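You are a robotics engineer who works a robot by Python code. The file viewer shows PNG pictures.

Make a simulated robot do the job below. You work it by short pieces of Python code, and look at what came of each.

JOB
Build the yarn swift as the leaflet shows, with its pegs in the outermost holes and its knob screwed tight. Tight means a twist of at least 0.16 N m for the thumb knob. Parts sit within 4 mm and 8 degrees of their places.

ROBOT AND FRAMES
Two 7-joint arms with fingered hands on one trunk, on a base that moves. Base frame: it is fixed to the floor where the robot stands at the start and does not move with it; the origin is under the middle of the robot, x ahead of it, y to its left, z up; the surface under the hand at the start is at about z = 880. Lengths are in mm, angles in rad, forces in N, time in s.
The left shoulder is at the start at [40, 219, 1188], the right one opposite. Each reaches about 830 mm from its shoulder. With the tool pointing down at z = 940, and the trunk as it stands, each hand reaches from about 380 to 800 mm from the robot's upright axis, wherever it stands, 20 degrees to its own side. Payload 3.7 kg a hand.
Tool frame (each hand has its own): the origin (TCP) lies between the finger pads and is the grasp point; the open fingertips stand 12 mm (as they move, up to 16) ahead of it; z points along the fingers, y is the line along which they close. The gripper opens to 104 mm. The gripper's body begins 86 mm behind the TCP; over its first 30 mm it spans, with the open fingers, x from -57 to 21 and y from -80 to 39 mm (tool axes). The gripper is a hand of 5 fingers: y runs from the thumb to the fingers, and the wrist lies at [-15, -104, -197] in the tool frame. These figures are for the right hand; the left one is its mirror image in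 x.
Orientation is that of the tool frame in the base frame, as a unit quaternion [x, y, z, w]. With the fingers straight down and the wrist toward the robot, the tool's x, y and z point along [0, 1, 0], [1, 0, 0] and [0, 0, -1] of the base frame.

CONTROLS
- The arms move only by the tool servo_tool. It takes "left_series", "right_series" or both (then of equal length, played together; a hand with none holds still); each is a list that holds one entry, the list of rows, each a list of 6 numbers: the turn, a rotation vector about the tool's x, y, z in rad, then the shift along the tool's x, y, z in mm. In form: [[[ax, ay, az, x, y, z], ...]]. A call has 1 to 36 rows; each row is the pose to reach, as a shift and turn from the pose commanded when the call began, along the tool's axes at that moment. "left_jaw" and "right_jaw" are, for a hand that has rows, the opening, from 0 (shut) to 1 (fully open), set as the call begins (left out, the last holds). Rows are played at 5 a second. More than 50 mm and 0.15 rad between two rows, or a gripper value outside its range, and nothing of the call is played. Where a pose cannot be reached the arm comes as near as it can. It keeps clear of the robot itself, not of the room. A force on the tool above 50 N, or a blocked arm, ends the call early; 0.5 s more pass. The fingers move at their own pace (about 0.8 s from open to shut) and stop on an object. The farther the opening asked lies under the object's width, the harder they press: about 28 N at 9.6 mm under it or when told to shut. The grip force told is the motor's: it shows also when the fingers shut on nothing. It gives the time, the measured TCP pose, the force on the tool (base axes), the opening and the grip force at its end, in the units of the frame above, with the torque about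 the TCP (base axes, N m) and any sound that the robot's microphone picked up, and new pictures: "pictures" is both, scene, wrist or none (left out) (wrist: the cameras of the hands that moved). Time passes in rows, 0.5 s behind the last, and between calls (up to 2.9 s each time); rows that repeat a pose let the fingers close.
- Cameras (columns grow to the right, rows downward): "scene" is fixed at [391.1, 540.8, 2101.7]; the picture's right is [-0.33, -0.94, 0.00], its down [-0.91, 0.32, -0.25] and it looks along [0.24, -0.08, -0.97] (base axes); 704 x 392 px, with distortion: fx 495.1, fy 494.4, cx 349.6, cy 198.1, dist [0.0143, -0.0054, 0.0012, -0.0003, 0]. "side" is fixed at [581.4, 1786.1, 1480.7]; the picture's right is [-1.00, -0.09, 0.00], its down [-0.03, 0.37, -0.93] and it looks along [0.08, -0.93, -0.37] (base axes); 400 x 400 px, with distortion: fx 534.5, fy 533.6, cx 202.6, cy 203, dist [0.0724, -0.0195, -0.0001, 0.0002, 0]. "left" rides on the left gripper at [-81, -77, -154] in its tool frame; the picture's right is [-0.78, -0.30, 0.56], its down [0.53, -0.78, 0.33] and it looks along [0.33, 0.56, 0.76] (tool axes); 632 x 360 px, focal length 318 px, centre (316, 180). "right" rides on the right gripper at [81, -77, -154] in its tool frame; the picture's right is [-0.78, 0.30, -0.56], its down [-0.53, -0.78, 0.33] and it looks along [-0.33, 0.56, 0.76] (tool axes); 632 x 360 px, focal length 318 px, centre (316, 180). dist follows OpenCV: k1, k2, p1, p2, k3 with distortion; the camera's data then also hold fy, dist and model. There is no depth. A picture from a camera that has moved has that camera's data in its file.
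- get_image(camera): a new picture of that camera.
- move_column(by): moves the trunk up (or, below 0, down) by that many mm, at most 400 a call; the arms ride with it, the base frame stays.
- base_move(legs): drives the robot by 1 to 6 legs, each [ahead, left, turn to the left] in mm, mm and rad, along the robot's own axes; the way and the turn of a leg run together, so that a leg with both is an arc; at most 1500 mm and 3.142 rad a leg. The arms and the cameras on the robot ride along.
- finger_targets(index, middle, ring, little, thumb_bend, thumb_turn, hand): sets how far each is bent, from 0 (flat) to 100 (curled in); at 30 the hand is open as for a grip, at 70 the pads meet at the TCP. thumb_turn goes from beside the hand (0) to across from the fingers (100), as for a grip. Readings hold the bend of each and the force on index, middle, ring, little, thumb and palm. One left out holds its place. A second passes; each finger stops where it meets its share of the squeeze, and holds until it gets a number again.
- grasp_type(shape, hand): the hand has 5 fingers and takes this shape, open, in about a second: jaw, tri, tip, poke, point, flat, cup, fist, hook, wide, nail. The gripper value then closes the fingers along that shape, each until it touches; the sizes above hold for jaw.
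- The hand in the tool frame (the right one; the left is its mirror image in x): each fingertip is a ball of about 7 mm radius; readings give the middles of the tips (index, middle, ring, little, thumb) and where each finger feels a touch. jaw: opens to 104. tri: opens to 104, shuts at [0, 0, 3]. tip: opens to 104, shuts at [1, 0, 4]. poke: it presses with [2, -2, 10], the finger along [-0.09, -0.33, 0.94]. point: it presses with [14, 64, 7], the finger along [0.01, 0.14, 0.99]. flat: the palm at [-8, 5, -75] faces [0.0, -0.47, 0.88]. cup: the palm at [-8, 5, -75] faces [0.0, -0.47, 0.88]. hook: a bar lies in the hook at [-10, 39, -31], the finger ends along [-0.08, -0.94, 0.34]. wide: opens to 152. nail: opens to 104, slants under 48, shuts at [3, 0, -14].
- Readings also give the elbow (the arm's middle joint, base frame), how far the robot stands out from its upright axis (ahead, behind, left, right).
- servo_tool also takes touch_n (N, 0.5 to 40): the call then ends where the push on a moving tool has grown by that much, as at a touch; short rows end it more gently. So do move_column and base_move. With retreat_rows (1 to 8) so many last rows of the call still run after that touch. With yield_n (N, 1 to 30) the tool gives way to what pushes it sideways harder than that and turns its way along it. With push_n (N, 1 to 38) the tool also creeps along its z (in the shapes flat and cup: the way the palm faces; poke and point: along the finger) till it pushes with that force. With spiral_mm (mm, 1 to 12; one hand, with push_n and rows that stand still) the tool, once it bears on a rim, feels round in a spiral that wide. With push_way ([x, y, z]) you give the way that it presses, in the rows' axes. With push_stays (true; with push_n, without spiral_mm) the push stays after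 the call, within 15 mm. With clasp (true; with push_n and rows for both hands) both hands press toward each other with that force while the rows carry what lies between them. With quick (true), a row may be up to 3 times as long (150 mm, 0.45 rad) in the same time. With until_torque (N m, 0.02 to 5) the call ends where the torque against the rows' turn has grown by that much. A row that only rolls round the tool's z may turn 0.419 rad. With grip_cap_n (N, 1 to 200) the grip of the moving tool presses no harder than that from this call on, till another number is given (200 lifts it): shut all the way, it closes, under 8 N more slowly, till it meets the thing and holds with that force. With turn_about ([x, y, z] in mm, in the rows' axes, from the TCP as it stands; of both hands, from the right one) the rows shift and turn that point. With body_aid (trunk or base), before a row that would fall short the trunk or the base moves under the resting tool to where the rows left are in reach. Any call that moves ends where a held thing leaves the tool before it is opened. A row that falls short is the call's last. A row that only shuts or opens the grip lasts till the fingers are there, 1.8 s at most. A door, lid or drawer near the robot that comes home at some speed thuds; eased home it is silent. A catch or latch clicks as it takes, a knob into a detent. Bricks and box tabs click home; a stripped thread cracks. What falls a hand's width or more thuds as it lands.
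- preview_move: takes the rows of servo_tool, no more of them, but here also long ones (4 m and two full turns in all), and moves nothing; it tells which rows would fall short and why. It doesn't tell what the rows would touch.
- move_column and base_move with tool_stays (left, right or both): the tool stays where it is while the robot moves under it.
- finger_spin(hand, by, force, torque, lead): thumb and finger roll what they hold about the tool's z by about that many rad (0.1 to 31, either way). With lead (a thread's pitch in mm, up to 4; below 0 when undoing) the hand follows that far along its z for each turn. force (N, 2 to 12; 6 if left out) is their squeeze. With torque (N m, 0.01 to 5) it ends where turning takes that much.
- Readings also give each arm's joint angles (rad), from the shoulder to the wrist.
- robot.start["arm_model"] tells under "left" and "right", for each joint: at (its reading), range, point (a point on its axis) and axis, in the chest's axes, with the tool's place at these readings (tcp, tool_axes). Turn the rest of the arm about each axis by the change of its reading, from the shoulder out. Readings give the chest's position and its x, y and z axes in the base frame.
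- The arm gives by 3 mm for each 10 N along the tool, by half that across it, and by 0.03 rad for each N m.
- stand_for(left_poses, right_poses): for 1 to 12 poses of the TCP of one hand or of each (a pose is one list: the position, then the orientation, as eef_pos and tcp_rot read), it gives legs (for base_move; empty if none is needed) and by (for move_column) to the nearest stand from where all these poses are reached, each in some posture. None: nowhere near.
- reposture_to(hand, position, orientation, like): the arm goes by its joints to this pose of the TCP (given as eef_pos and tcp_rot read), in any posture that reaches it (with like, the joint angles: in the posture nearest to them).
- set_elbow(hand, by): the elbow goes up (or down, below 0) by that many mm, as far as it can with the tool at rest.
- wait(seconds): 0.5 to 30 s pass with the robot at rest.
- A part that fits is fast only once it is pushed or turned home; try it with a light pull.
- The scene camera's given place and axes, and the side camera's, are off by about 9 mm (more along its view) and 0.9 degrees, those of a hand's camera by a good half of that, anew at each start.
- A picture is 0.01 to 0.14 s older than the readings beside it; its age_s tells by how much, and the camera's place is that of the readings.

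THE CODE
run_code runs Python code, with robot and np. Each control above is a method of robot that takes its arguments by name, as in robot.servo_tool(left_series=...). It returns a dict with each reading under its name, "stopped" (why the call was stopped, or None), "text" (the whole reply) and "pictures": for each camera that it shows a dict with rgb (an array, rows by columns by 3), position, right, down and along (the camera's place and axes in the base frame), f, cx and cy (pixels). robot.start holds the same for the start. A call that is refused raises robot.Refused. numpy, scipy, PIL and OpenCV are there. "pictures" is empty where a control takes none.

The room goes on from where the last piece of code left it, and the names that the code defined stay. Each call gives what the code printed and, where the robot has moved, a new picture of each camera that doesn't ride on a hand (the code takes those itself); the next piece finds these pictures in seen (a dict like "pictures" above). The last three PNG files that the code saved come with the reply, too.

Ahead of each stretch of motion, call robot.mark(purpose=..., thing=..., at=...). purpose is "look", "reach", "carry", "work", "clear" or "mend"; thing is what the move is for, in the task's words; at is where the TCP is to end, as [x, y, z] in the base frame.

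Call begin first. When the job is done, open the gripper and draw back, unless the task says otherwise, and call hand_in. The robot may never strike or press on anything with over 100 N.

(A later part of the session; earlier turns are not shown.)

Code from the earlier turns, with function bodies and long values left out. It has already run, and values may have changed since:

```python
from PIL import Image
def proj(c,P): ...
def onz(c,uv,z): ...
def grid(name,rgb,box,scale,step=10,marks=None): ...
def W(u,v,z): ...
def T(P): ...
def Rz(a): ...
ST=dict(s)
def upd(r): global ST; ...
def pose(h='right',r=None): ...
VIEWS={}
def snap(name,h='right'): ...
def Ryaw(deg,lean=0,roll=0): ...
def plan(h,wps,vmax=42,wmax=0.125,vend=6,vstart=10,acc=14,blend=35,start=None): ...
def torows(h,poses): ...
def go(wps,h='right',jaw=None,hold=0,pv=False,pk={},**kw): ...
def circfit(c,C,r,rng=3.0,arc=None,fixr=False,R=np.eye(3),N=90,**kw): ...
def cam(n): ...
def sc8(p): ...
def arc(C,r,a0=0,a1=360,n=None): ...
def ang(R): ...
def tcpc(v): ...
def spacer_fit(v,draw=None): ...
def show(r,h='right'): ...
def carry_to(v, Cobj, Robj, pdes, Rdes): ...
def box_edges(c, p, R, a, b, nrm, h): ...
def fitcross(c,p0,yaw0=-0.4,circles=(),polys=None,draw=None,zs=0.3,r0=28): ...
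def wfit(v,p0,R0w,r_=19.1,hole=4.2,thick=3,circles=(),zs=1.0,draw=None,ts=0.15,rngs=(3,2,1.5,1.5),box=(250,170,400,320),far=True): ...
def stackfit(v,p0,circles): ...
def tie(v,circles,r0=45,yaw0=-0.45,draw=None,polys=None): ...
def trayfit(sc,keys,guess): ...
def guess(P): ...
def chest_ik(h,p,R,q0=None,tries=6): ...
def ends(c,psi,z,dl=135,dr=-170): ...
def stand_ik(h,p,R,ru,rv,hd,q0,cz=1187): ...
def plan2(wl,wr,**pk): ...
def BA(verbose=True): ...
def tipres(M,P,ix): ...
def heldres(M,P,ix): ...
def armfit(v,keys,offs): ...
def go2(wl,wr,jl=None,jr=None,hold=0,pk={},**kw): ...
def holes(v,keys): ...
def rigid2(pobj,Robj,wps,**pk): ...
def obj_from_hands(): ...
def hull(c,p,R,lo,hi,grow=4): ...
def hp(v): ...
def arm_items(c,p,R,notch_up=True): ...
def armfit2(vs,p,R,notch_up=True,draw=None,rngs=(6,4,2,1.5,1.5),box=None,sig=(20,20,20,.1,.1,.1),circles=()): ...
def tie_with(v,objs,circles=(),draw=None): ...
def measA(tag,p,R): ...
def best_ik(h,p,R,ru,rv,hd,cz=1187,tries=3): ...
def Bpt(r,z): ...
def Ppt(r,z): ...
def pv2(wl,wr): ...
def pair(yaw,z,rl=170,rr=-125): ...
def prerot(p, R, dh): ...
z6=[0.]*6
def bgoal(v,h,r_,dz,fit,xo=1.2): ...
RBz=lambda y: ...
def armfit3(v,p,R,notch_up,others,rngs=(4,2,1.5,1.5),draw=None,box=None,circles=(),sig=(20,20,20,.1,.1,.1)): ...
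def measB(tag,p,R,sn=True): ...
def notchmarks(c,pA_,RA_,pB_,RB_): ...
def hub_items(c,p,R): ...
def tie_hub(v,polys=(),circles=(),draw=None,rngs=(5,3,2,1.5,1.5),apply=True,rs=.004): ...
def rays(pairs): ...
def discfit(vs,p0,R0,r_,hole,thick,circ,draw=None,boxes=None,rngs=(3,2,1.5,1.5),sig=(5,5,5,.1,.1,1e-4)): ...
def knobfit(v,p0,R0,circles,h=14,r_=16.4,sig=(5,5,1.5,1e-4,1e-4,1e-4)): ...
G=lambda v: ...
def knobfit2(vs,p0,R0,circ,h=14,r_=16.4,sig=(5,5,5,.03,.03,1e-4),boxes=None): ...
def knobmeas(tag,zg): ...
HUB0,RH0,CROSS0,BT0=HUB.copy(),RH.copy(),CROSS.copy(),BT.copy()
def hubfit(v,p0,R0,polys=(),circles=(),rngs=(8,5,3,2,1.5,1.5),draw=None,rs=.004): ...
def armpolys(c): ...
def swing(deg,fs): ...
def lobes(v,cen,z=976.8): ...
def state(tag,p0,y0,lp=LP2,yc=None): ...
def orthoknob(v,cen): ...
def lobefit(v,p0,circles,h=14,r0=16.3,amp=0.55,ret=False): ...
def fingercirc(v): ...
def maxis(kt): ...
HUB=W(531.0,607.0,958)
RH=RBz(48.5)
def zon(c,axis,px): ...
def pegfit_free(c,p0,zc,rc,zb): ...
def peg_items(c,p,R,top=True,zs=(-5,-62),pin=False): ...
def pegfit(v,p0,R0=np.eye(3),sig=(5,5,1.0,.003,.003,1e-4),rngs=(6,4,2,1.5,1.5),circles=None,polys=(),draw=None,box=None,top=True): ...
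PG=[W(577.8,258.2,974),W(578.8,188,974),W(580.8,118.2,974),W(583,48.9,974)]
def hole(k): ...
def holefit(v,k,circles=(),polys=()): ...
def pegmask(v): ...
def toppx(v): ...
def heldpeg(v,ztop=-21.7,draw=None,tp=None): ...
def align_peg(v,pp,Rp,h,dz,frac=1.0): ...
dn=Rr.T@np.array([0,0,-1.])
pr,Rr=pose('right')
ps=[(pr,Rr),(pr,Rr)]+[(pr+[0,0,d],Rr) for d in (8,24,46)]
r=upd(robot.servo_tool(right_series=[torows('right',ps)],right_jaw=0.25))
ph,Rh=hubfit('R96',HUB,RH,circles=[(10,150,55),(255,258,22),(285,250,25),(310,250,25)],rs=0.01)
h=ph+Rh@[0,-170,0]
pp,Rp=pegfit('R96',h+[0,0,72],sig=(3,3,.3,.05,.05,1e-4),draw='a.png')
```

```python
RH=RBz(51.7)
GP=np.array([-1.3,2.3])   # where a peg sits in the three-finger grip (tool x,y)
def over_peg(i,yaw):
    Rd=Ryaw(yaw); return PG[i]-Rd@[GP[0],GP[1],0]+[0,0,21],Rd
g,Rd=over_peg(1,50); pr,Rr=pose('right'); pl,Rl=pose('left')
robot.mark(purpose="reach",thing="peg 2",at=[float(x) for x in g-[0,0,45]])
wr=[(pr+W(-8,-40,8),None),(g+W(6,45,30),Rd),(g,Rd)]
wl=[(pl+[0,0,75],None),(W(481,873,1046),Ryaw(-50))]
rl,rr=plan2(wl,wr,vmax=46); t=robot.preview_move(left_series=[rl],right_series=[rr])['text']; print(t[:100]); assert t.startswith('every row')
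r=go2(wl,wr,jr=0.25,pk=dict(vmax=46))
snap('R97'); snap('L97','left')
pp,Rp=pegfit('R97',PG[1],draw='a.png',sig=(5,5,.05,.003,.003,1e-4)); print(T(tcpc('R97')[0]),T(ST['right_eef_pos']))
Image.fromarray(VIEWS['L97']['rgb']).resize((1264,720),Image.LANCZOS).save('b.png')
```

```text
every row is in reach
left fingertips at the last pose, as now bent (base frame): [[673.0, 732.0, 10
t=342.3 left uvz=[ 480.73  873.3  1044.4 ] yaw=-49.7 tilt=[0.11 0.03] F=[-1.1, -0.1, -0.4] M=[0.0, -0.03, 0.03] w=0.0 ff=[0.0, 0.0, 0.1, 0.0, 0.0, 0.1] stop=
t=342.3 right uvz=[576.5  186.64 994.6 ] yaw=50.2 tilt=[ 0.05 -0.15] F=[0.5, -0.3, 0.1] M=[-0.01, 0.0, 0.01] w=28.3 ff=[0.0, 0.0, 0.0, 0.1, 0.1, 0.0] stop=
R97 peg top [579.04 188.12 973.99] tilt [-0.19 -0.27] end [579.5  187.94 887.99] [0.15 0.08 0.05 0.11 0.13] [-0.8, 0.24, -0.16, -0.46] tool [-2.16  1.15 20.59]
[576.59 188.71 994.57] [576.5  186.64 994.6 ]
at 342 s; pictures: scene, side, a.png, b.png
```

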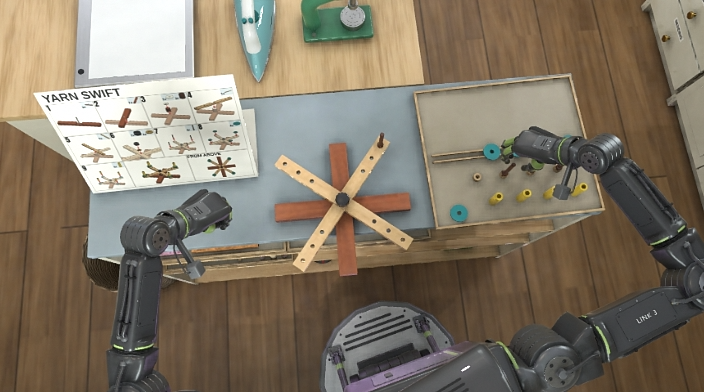

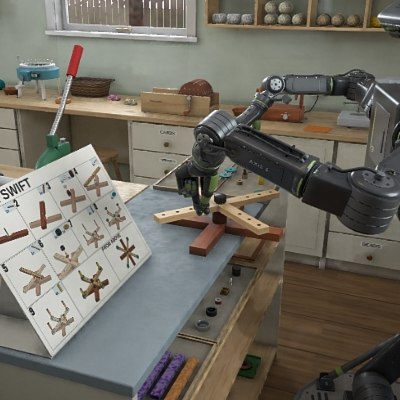

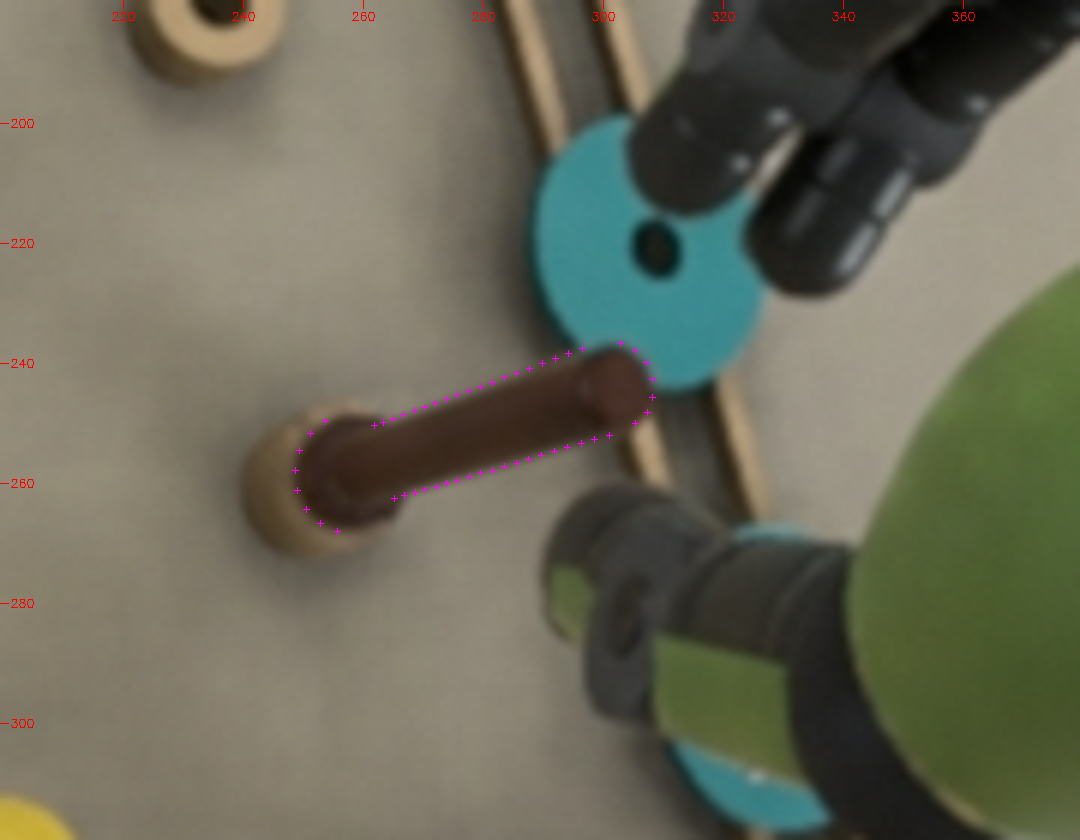

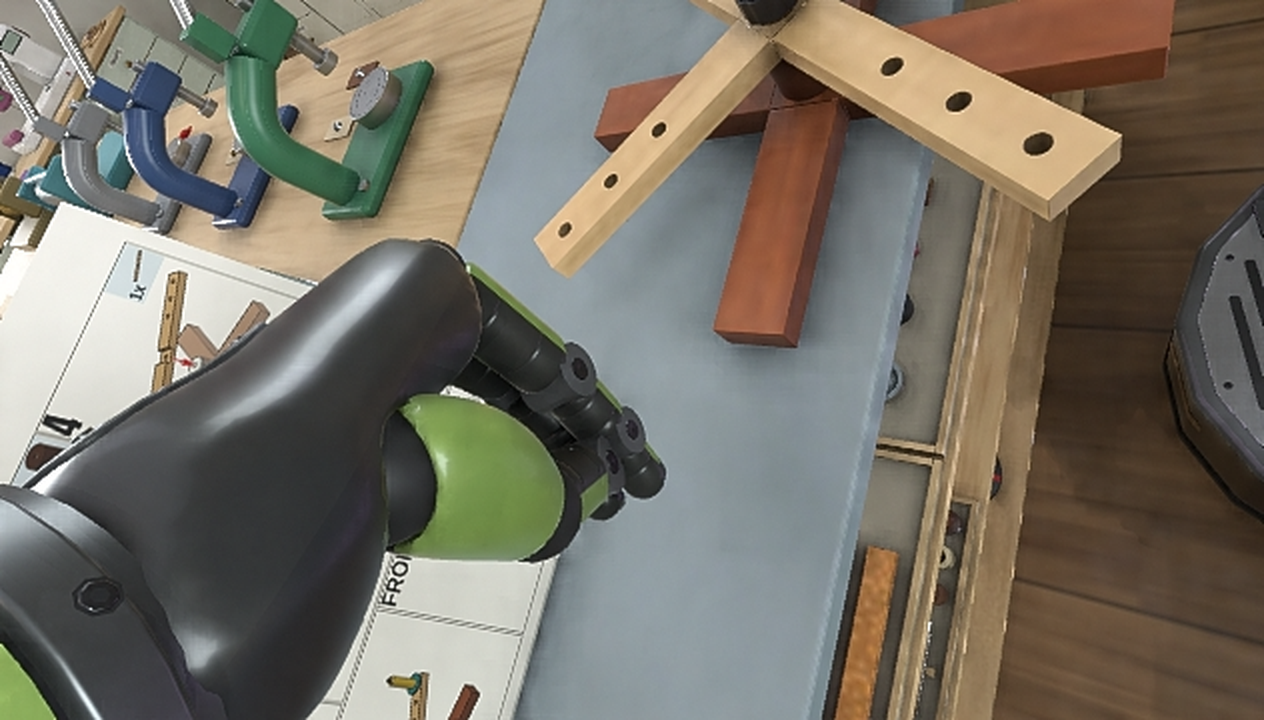

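```python
def pick_peg(v,pp):
    tcv,Rv=tcpc(v); t=Rv.T@(pp-tcv); dx,dy=t[0]-GP[0],t[1]-GP[1]; D=t[2]+24.8
    rows=[[0,0,0,float(dx*min(1,d/0.3)),float(dy*min(1,d/0.3)),float(D*d)] for d in (0.14,0.38,0.65,0.86,0.97,1)]
    r=upd(robot.servo_tool(right_series=[rows])); show(r); assert not r['stopped']
    r=upd(robot.servo_tool(right_series=[[z6]],right_jaw=0,grip_cap_n=10)); show(r)
    ff=r['right_finger forces']; assert ff[4]>2 and ff[0]+ff[1]>3,'no grip'
def carry_peg(k,yaw,via,name):
    pr,Rr=pose('right'); Rd=Ryaw(yaw); hov=hole(k)+[0,0,8]-Rd@np.array([GP[0],GP[1]-1,61.2])
    robot.mark(purpose="carry",thing=name,at=[float(x) for x in hov-[0,0,22]])
    wr=[(pr+[0,0,45],None)]+via+[(hov+[0,0,10],Rd),(hov,Rd)]
    pk=dict(vmax=42,vstart=5,acc=9,vend=5,blend=25)
    t=go(wr,pv=True,pk=pk)['text']; assert t.startswith('every row')
    r=go(wr,pk=pk); return r
pick_peg('R97',pp)
snap('R98')
r=carry_peg(1,50,[(W(560,235,1038),None)],"peg 2 into the outermost hole (near right)")
snap('R99'); snap('L99','left')
pp,Rp=heldpeg('R99',ztop=-25,draw='a.png')
Image.fromarray(VIEWS['R99']['rgb']).resize((1264,720),Image.LANCZOS).save('b.png')
```

```text
t=343.9 right uvz=[575.99 186.2  948.3 ] yaw=50.2 tilt=[ 0.15 -0.21] F=[0.0, -0.2, 0.4] M=[0.0, -0.01, 0.02] w=28.3 ff=[0.0, 0.0, 0.0, 0.0, 0.0, 0.0] stop=
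t=345.8 right uvz=[575.99 186.62 948.6 ] yaw=50.2 tilt=[ 0.05 -0.15] F=[-0.26, 0.31, 0.18] M=[0.0, 0.03, -0.01] w=1.4 ff=[4.7, 1.5, 0.0, 0.0, 4.3, 0.2] stop=
    right_touch: [[5.5, 7.5, 4.3], [-4.0, 1.2, 0.8], -, -, [0.1, -0.8, 2.2]]
14 every row is in reach
right fingertips at the last pose, as now bent (base frame): [[533.0, 368.0, 1024.0], [536.0, 348.0, 1026.0], [538.0, 331.0, 1088.0], [545.0, 322.0, 1094.0], [525.0, 350.0, 1026.0]]
t=349.6 right uvz=[ 425.65  475.91 1028.3 ] yaw=49.7 tilt=[-0.15 -0.05] F=[1.1, -0.2, 0.1] M=[-0.01, -0.01, -0.06] w=1.5 ff=[5.3, 1.5, 0.0, 0.0, 5.1, 0.0] stop=
    right_touch: [[6.2, 6.4, 3.3], [-3.2, 0.6, 1.9], -, -, [0.9, -2.4, 2.8]]
R99 px [340.3 218.8] top [ 426.91  480.92 1054.16] tilt [-5.25 -1.63] end [431.21 473.9  968.56] [0.51, -1.39, -0.18, -0.22, -0.4] tool top [  3.22   3.86 -25.01] at tips [ 1.07  3.05 -0.12]
at 350 s; pictures: scene, side, a.png, b.png
```

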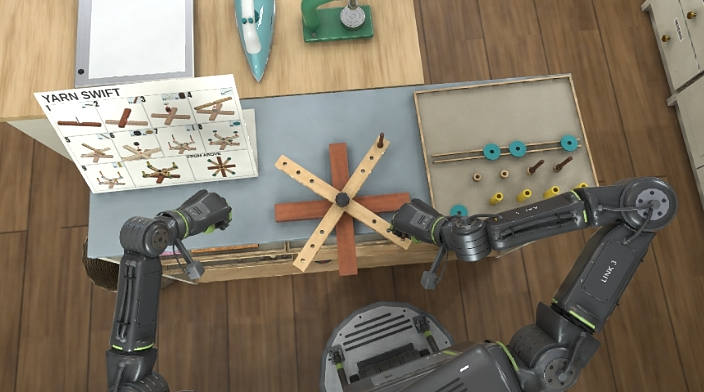

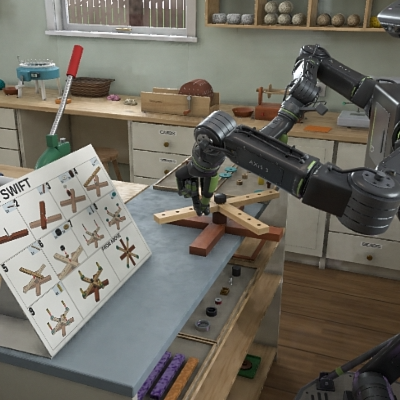

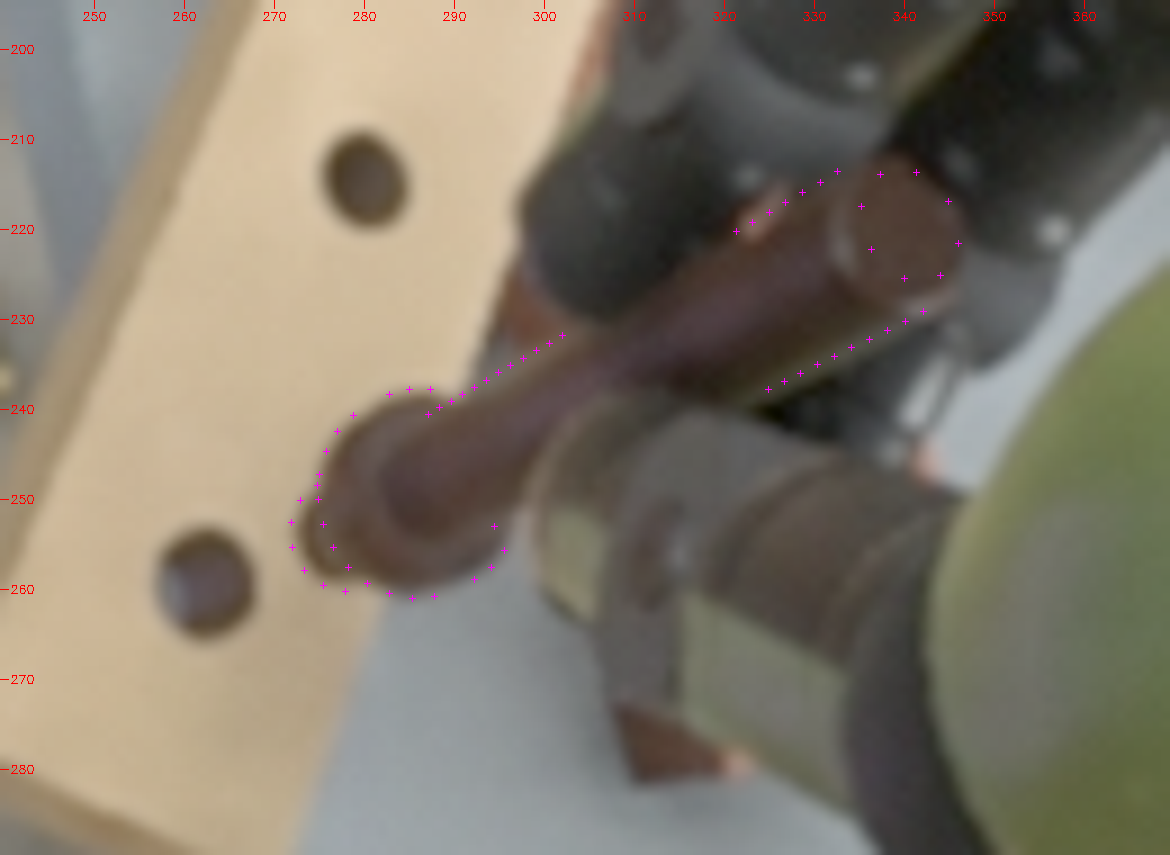

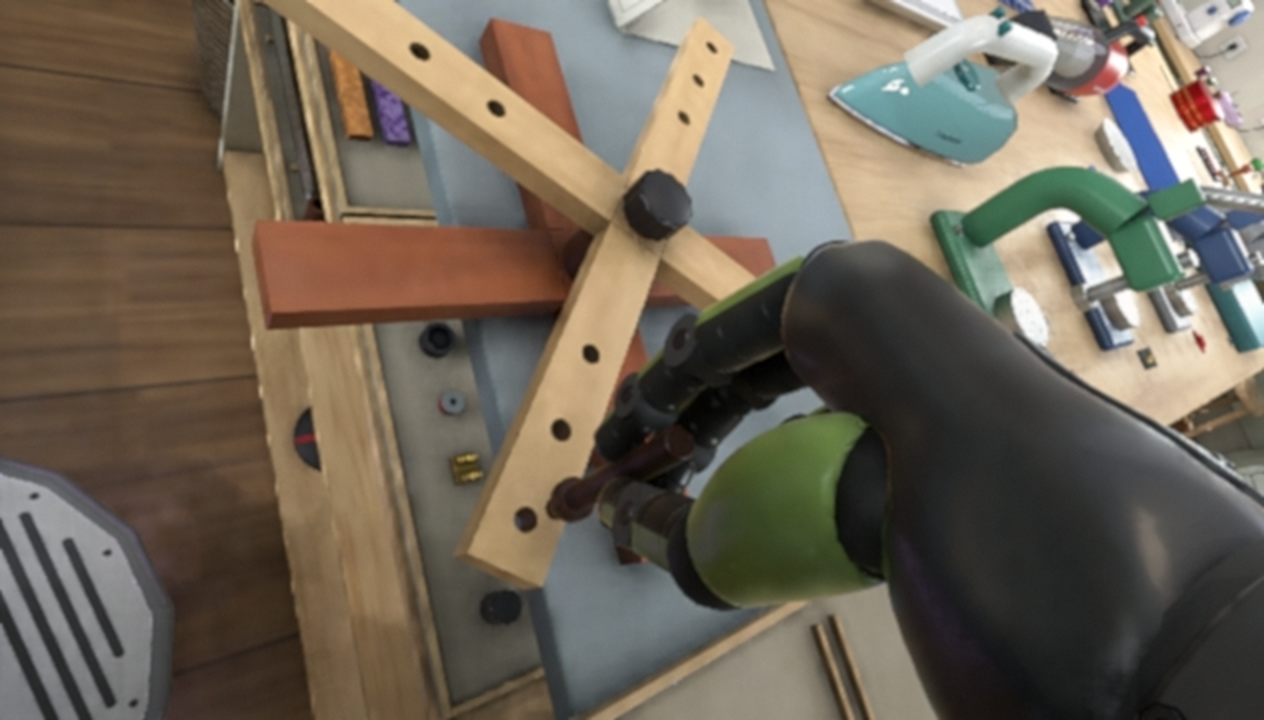

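```python
pp,Rp=heldpeg('R99',ztop=-25.5,tp=np.array([339.6,219.8]))
h,ph,Rh=holefit('R99',1)
c=cam('R99'); Ch,rh,e,n=circfit(c,h,4.85,rng=2); print(T(Ch),rh)
g,Rg=align_peg('R99',pp,Rp,Ch,3.0); print(T(g),T(pose('right')[0]))
r=go([(g,Rg)],pk=dict(vmax=5,wmax=0.04,vstart=4,vend=3))
snap('R100'); pp,Rp=heldpeg('R100',ztop=-25.5,draw='a.png',tp=np.array([339.6,219.8]))
h,ph,Rh=holefit('R100',1)
```

```text
R99 px [339.6 219.8] top [ 425.81  480.29 1054.67] tilt [-5.17 -2.44] end [431.26 473.68 969.1 ] [-0.42, -0.56, -0.12, -0.06] tool top [  3.64   2.67 -25.53] at tips [ 1.32  2.16 -0.64]
R99 hub [530.51 605.9  957.58] [-0.66 -0.13 51.24] [0.13 0.06 0.17] [0.28, -0.2, 0.06, -0.51, -0.39, 0.17, -0.22, -0.03, -0.53, -0.33, -0.19, 0.11, None, -0.08, 0.05, -0.02, 0.04, -0.42, -0.44, -0.42]
hole [424.07 473.35 957.19]
[424.12 473.31 957.19] 4.675441062684091
[ 422.33  470.92 1019.53] [ 425.65  475.91 1028.3 ]
t=350.7 right uvz=[ 422.92  467.58 1020.1 ] yaw=49.6 tilt=[-1.16  5.24] F=[-0.5, 0.1, -0.4] M=[-0.03, 0.0, 0.01] w=1.5 ff=[5.4, 1.5, 0.1, 0.0, 5.1, 0.1] stop=
    right_touch: [[6.4, 5.9, 2.9], [-3.3, 0.5, 1.1], -, -, [1.0, -2.2, 2.3]]
R100 px [339.6 219.8] top [ 423.84  473.34 1045.35] tilt [-0.23 -0.1 ] end [424.07 473.03 959.35] [-0.16, -0.39, -0.01, 0.03] tool top [  3.39   2.83 -25.25] at tips [ 1.02  2.35 -0.37]
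R100 hub [531.69 606.68 957.01] [ 0.16 -0.1  52.06] [0.18 0.08 0.21] [0.17, -0.21, 0.14, -0.02, -0.08, -0.8, -0.47, None, 0.07, 0.28, 0.06, 0.34, -0.11, -0.03, 0.1, 0.06, -0.36, -0.43, -0.44]
hole [427.18 472.6  956.72]
at 351 s; pictures: scene, side, a.png
```

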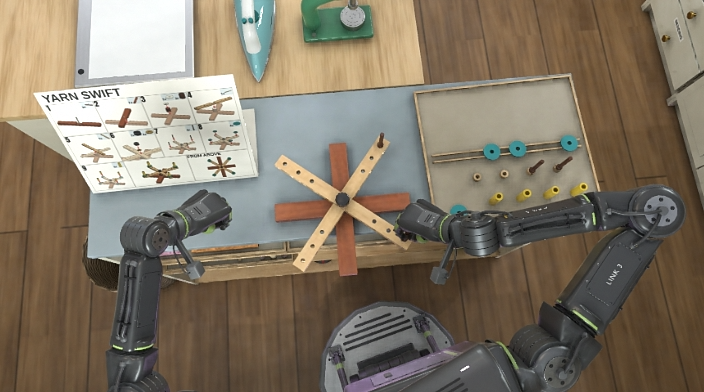

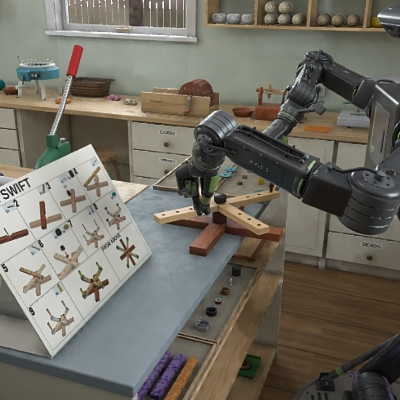

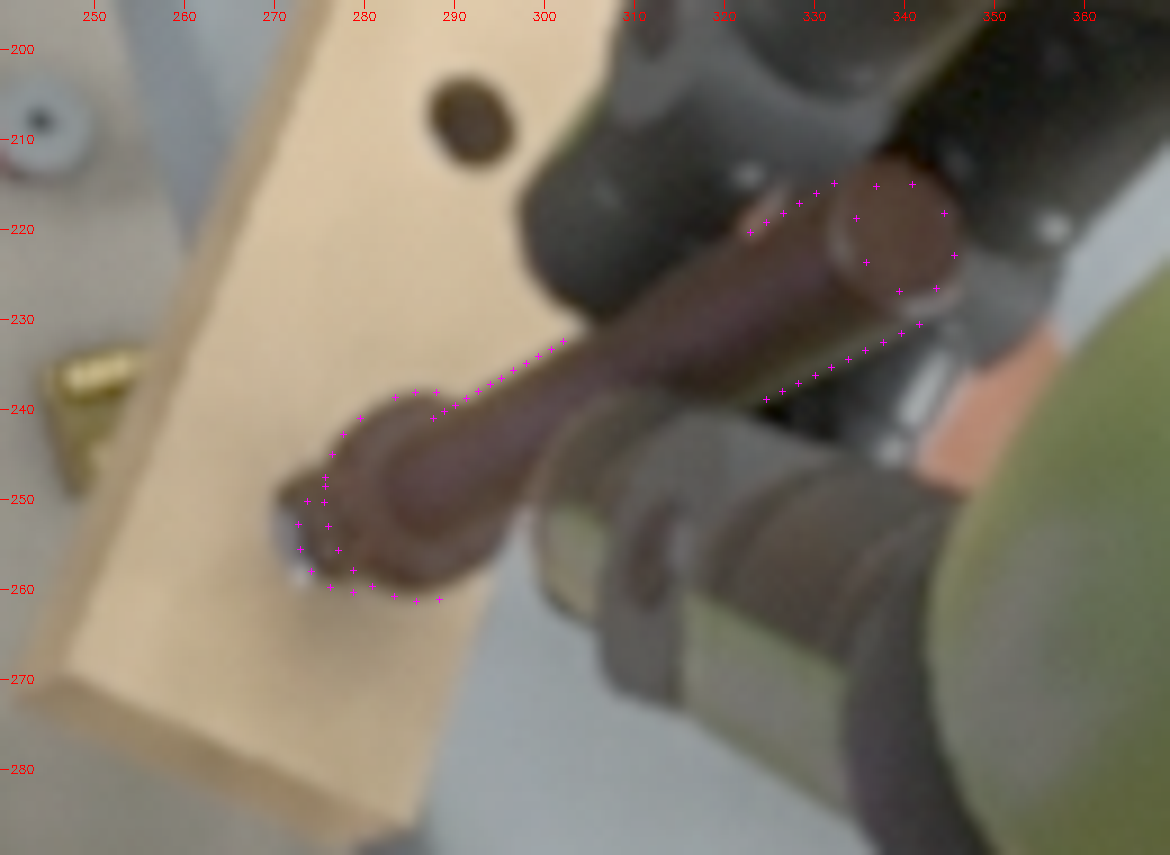

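```python
c=cam('R100')
print(T(onz(c,(275.0,253.3),957)))
ph,Rh=hubfit('R100',W(530.5,605.9,957),RBz(51.25),circles=[(284,250,16),(310,250,25),(310,220,25),(338,105,25)],rngs=(4,3,2,1.5),rs=0.004,draw='b.png'); h=ph+Rh@[-170,0,0]; print(T(h))
for r_ in (90,130):
    Ch,rh,e,n=circfit(c,ph+Rh@[-r_,0,0],4.7,rng=3); print(r_,T(Ch),T(ph+Rh@[-r_,0,0]),rh)
grid('a.png',G('R100'),(260,230,305,270),24,5,marks=np.vstack([proj(c,h+arc((0,0,0),4.85,n=16)[0]),proj(c,pp+arc((0,0,-85.3),4.4,n=16)[0]@Rp.T)]))
```

```text
[423.05 474.53 957.  ]
R100 hub [529.9  607.77 957.21] [-0.55 -0.08 51.28] [0.15 0.08 0.18] [0.23, -0.25, 0.07, -0.47, -0.34, -0.85, 0.22, -0.23, 0.4, -0.47, -0.56, -0.06, 0.03, 0.15, 0.03, -0.43, -0.42, -0.5]
[423.56 475.14 956.99]
90 [473.67 537.52 957.09] [473.6  537.55 957.09] 4.379309640305475
130 [448.78 506.25 957.04] [448.58 506.35 957.04] 4.440961546978251
at 351 s; pictures: b.png, a.png
```

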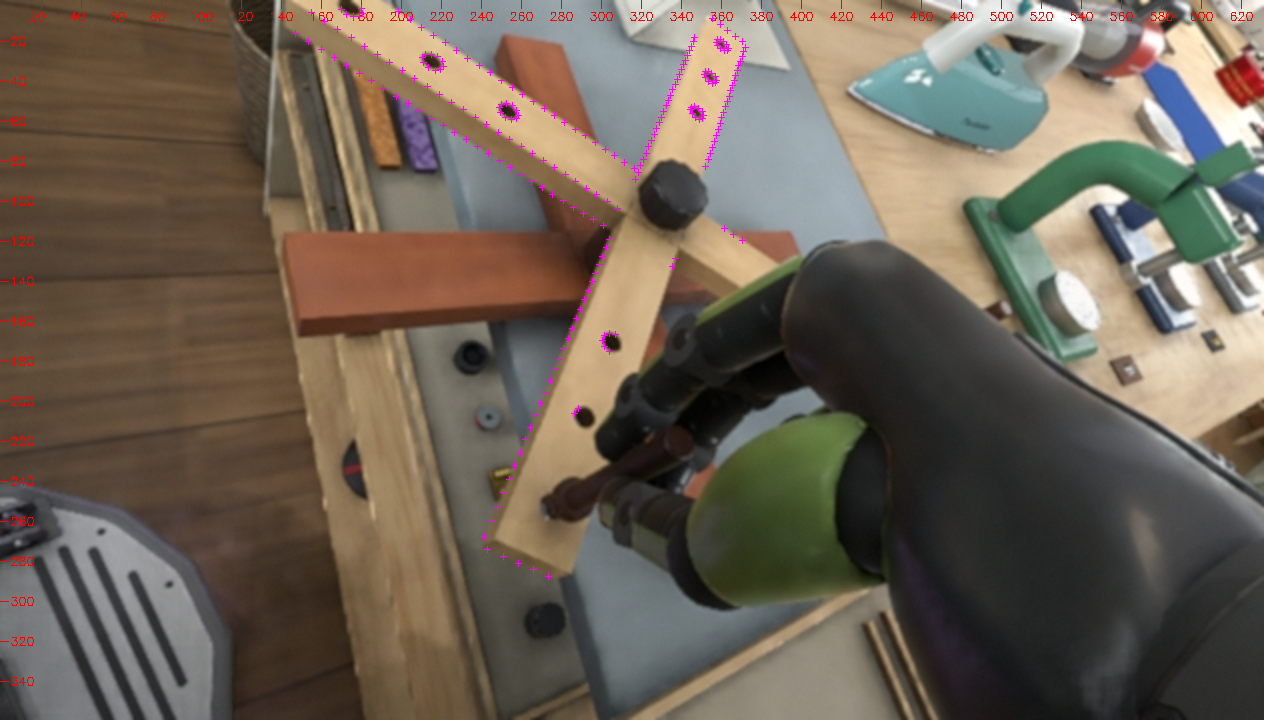

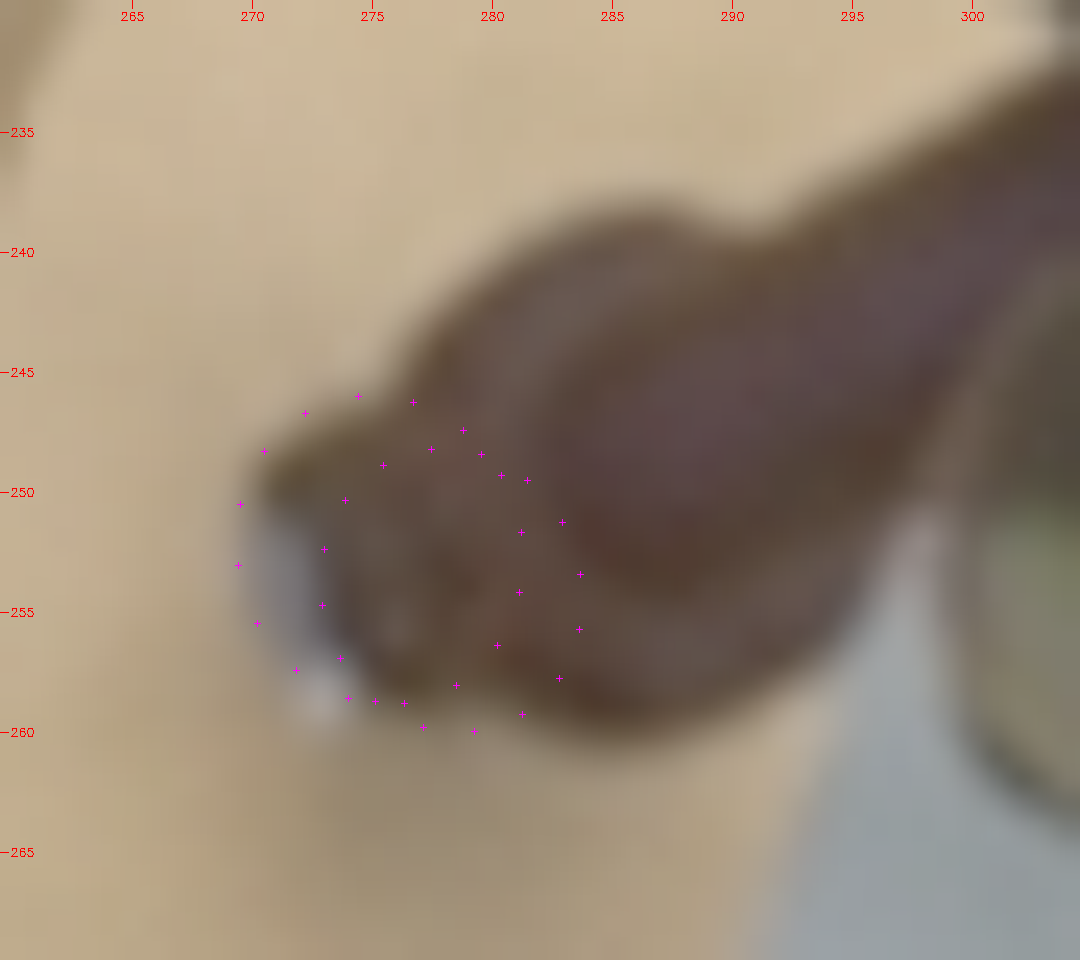

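```python
pr,Rr=pose('right'); d=W(-0.2,1.4,0)
r=go([(pr+d+[0,0,-0.8],None),(pr+d+[0,0,-18.0],None)],pk=dict(vmax=3.5,vstart=1.5,vend=2,acc=1.2,blend=0.3),touch_n=3)
snap('R101'); pp,Rp=heldpeg('R101',ztop=-25.5,draw='a.png',tp=np.array([339.6,219.8]))
ph,Rh=hubfit('R101',W(530.3,607,957),RBz(51.3),circles=[(284,250,16),(310,250,25),(310,220,25),(345,95,25)],rngs=(4,3,2,1.5),rs=0.02); h=ph+Rh@[-170,0,0]; print(T(h),T(pp+Rp@[0,0,-72]))
```

```text
t=352.6 right uvz=[423.08 469.79 999.8 ] yaw=49.6 tilt=[-1.16  5.24] F=[-0.9, -0.4, -0.1] M=[0.02, 0.02, -0.01] w=0.0 ff=[6.0, 1.0, 0.1, 0.1, 5.3, 0.0] stop=
    right_touch: [[6.2, 5.3, 3.9], [-2.9, 1.1, 2.4], -, -, [2.2, -2.8, 2.7]]
R101 px [339.6 219.8] top [ 423.1  474.6 1027.2] tilt [-0.2   0.39] end [422.6  474.16 941.2 ] [-0.78, -0.6, -0.01, -0.59, -0.03] tool top [  3.81   3.19 -25.2 ] at tips [ 1.58  2.56 -0.31]
R101 hub [529.94 606.85 957.6 ] [-0.54 -1.13 51.03] [0.15 0.08 0.16] [0.01, -0.02, 0.09, -0.43, -0.47, 0.25, -0.35, 0.05, -0.6, 0.1, -0.53, 0.14, -0.02, 0.12, -0.09, -0.39, -0.42, -0.37]
[423.05 474.71 954.26] [422.68 474.23 955.2 ]
at 353 s; pictures: scene, side, a.png
```

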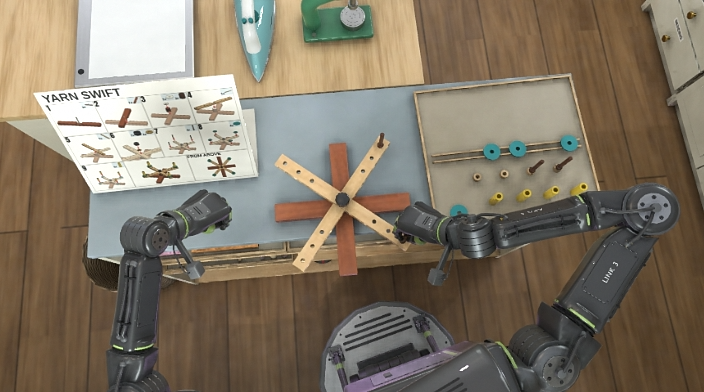

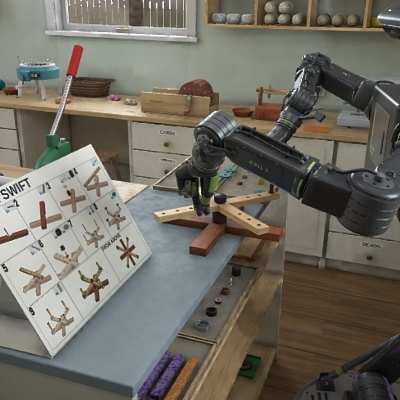

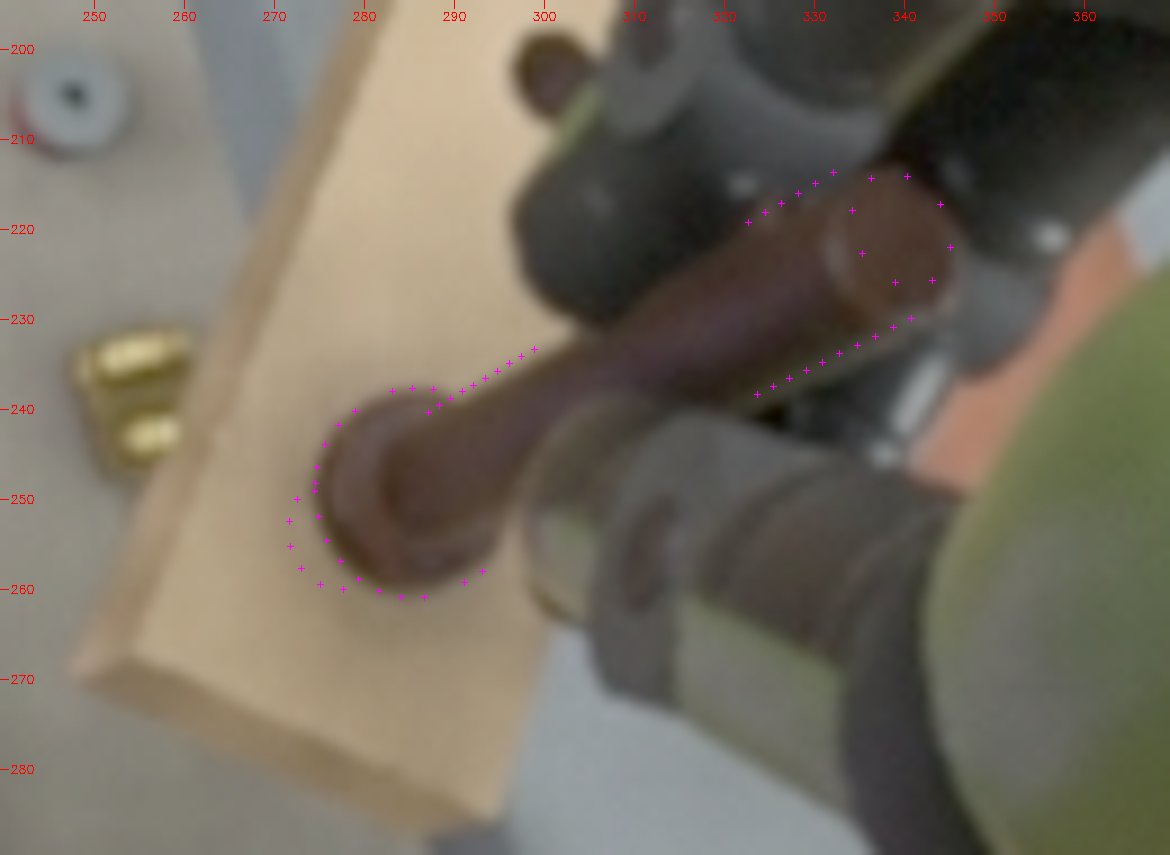

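```python
def release_and_go(wps,jaw,lift=46,pk=dict(vmax=46,vstart=8,acc=14,blend=20),hold=2):
    pr,Rr=pose('right'); ps=[(pr,Rr)]*hold+plan('right',[(pr+[0,0,lift+18],None)]+wps,**pk)
    rows=torows('right',ps); t=robot.preview_move(right_series=[rows])['text']; assert t.startswith('every row'),t
    r=upd(robot.servo_tool(right_series=[rows],right_jaw=float(jaw))); show(r); return r
g,Rd=over_peg(2,55)
robot.mark(purpose="reach",thing="peg 3 (after letting go of peg 2)",at=[float(x) for x in g-[0,0,45]])
r=release_and_go([(g+W(-15,40,30),Rd),(g,Rd)],0.25)
snap('R102'); snap('L102','left')
pp,Rp=pegfit('R102',PG[2],draw='a.png',sig=(5,5,.05,.003,.003,1e-4))
def lefthub(v,y0=None,polys=(),circles=()):
    c=cam(v); q=proj(c,[HUB+[0,0,10]])[0]
    p,R=hubfit(v,HUB+W(-1,0,-2),RH if y0 is None else RBz(y0),polys=polys,circles=[(q[0],q[1],20)]+list(circles),rs=0.02)
    pl=[hp(v),hull(c,p,R,(-18,-192,-17),(18,192,1)),hull(c,p,R@Rz(np.pi/2),(-18,-192,-17),(18,192,1))]+list(polys)
    pc,yy=p+[0,0,-56],-0.2
    for i in range(2): pc,Rc=fitcross(c,pc,yy,polys=pl,zs=1,r0=40,circles=circles); yy=ang(Rc)[2]
    print('arms to base',ang(R)[2]-yy); return p,R,pc,yy
o=lefthub('L102'); Image.fromarray(VIEWS['L102']['rgb']).resize((1264,720),Image.LANCZOS).save('b.png')
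```

```text
t=357.6 right uvz=[579.64 117.8  993.9 ] yaw=55.0 tilt=[0.05 0.1 ] F=[-1.2, 0.1, -0.8] M=[0.05, 0.01, -0.01] w=26.8 ff=[0.1, 0.0, 0.0, 0.0, 0.0, 0.1] stop=
R102 peg top [580.56 117.79 973.99] tilt [-0.1  -0.24] end [580.94 117.73 887.99] [0.13 0.08 0.05 0.11 0.12] [-0.81, 0.24, -0.11, -0.26] tool [-2.01  1.1  19.52]
L102 hub [530.96 605.53 956.92] [-0.19 -0.89 51.88] [0.1  0.18 0.17] [-0.04, -0.0, -0.02, -0.05, -0.08, -0.01, -0.0, 0.09, -0.09, 0.0, 0.2, -0.21, -0.1, -0.16]
cross [531.04 605.82 901.19] [-0.02 -0.02 -0.17] [0.09 0.18 0.19] [0.35, 0.49, -0.07, 0.18, 0.09, 0.15, -0.26, 0.1, 0.24, 0.15, -0.29, 0.23]
cross [531.04 605.83 901.2 ] [-0.02 -0.02 -0.17] [0.09 0.18 0.19] [0.36, 0.49, -0.07, 0.17, 0.09, 0.15, -0.26, 0.09, 0.24, 0.15, -0.29, 0.22]
arms to base 52.05049034641222
at 358 s; pictures: scene, side, a.png, b.png
```

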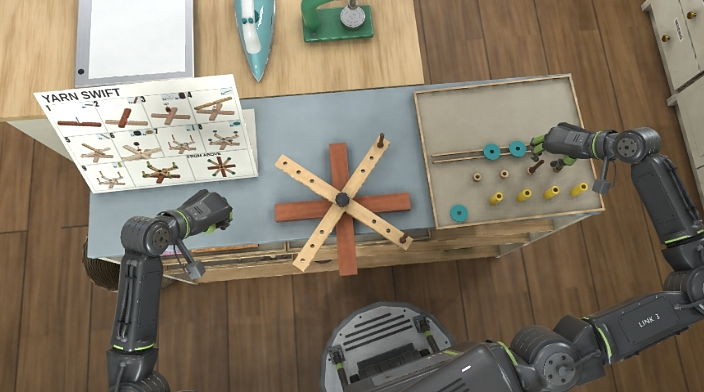

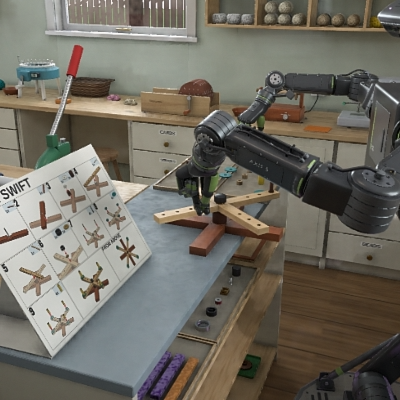

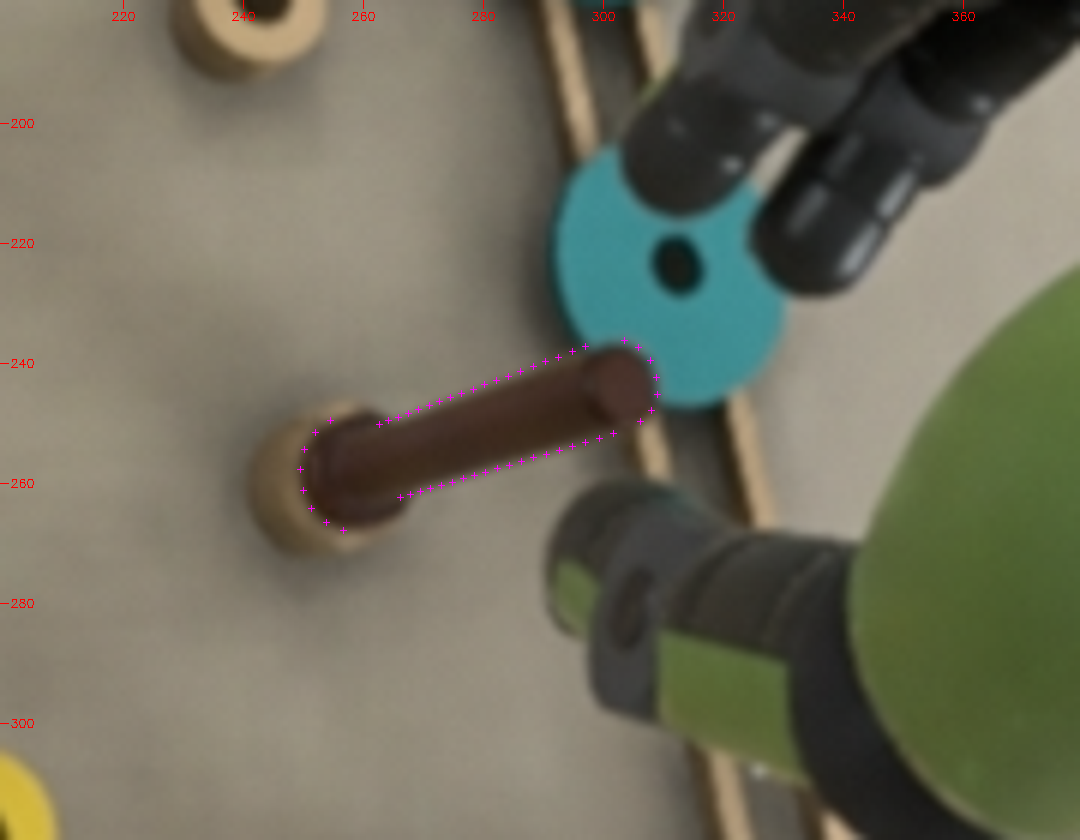

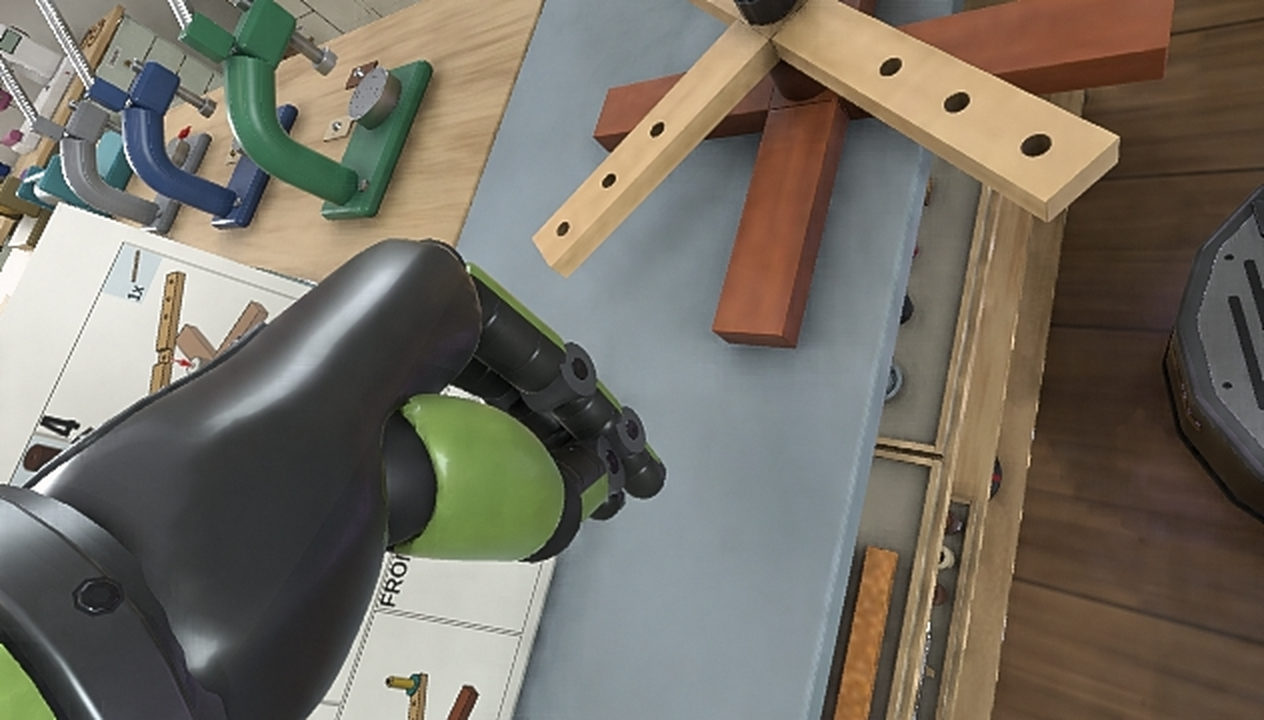

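```python
o97=lefthub('L97')
GP=np.array([0,2.0]); RH=RBz(51.6); HUB=W(530.7,606.8,958)
pick_peg('R102',pp)
r=carry_peg(3,55,[(W(584,200,1040),None),(W(592,600,1042),None)],"peg 3 into the outermost hole (far left)")
snap('R103'); snap('L103','left')
pp,Rp=heldpeg('R103',ztop=-26,draw='a.png')
Image.fromarray(np.vstack([VIEWS['L103']['rgb'],VIEWS['R103']['rgb']])).resize((1264,1440),Image.LANCZOS).save('b.png')
```

```text
L97 hub [529.29 607.7  956.81] [-0.22 -0.67 52.04] [0.1  0.18 0.17] [-0.01, -0.03, -0.03, -0.04, -0.11, -0.06, -0.05, 0.12, -0.07, 0.0, 0.18, 0.34, -0.07, -0.1, -0.09]
cross [529.34 608.13 901.23] [-0.02 -0.02 -0.13] [0.09 0.18 0.19] [0.38, 0.51, -0.08, 0.24, 0.12, 0.09, -0.27, 0.12, 0.22, 0.16, -0.32, 0.28]
cross [529.27 608.2  901.34] [-0.01 -0.02 -0.13] [0.1  0.19 0.2 ] [0.35, 0.51, -0.1, 0.22, 0.13, 0.09, -0.27, 0.09, 0.24, 0.17, -0.31, 0.18]
arms to base 52.17104466275016
t=359.1 right uvz=[579.06 115.59 951.4 ] yaw=55.0 tilt=[0.05 0.1 ] F=[-1.2, 0.1, 0.5] M=[0.0, 0.01, 0.0] w=26.8 ff=[0.0, 0.0, 0.1, 0.0, 0.0, 0.0] stop=
t=360.6 right uvz=[578.9  115.44 951.5 ] yaw=55.0 tilt=[0.05 0.1 ] F=[-0.04, 0.14, 0.13] M=[0.0, 0.02, -0.01] w=2.0 ff=[3.2, 4.9, 0.0, 0.0, 5.5, 0.1] stop=
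    right_touch: [[3.1, 1.0, 2.4], [-4.6, 5.6, 5.0], -, -, [-1.8, -2.9, 1.4]]
21 every row is in reach
right fingertips at the last pose, as now bent (base frame): [[794.0, 568.0, 1024.0], [810.0, 559.0, 1022.0], [809.0, 538.0, 1083.0], [815.0, 529.0, 1089.0], [791.0, 555.0, 1025.0]]
t=366.0 right uvz=[ 635.97  740.21 1026.  ] yaw=54.9 tilt=[0.26 0.01] F=[-0.2, 0.4, -0.1] M=[-0.03, 0.01, -0.01] w=1.6 ff=[0.1, 7.1, 0.0, 0.0, 8.9, 0.1] stop=
    right_touch: [-, [-5.9, 3.8, 4.2], -, -, [0.4, -2.9, 2.0]]
R103 px [345.8 228.6] top [ 636.72  739.89 1051.64] tilt [-0.15  1.42] end [634.72 739.14 965.66] [-1.05, 0.07, -0.23, -0.35, -0.69] tool top [ -1.01   0.1  -25.99] at tips [-0.68 -0.3  -0.99]
at 366 s; pictures: scene, side, a.png, b.png
```

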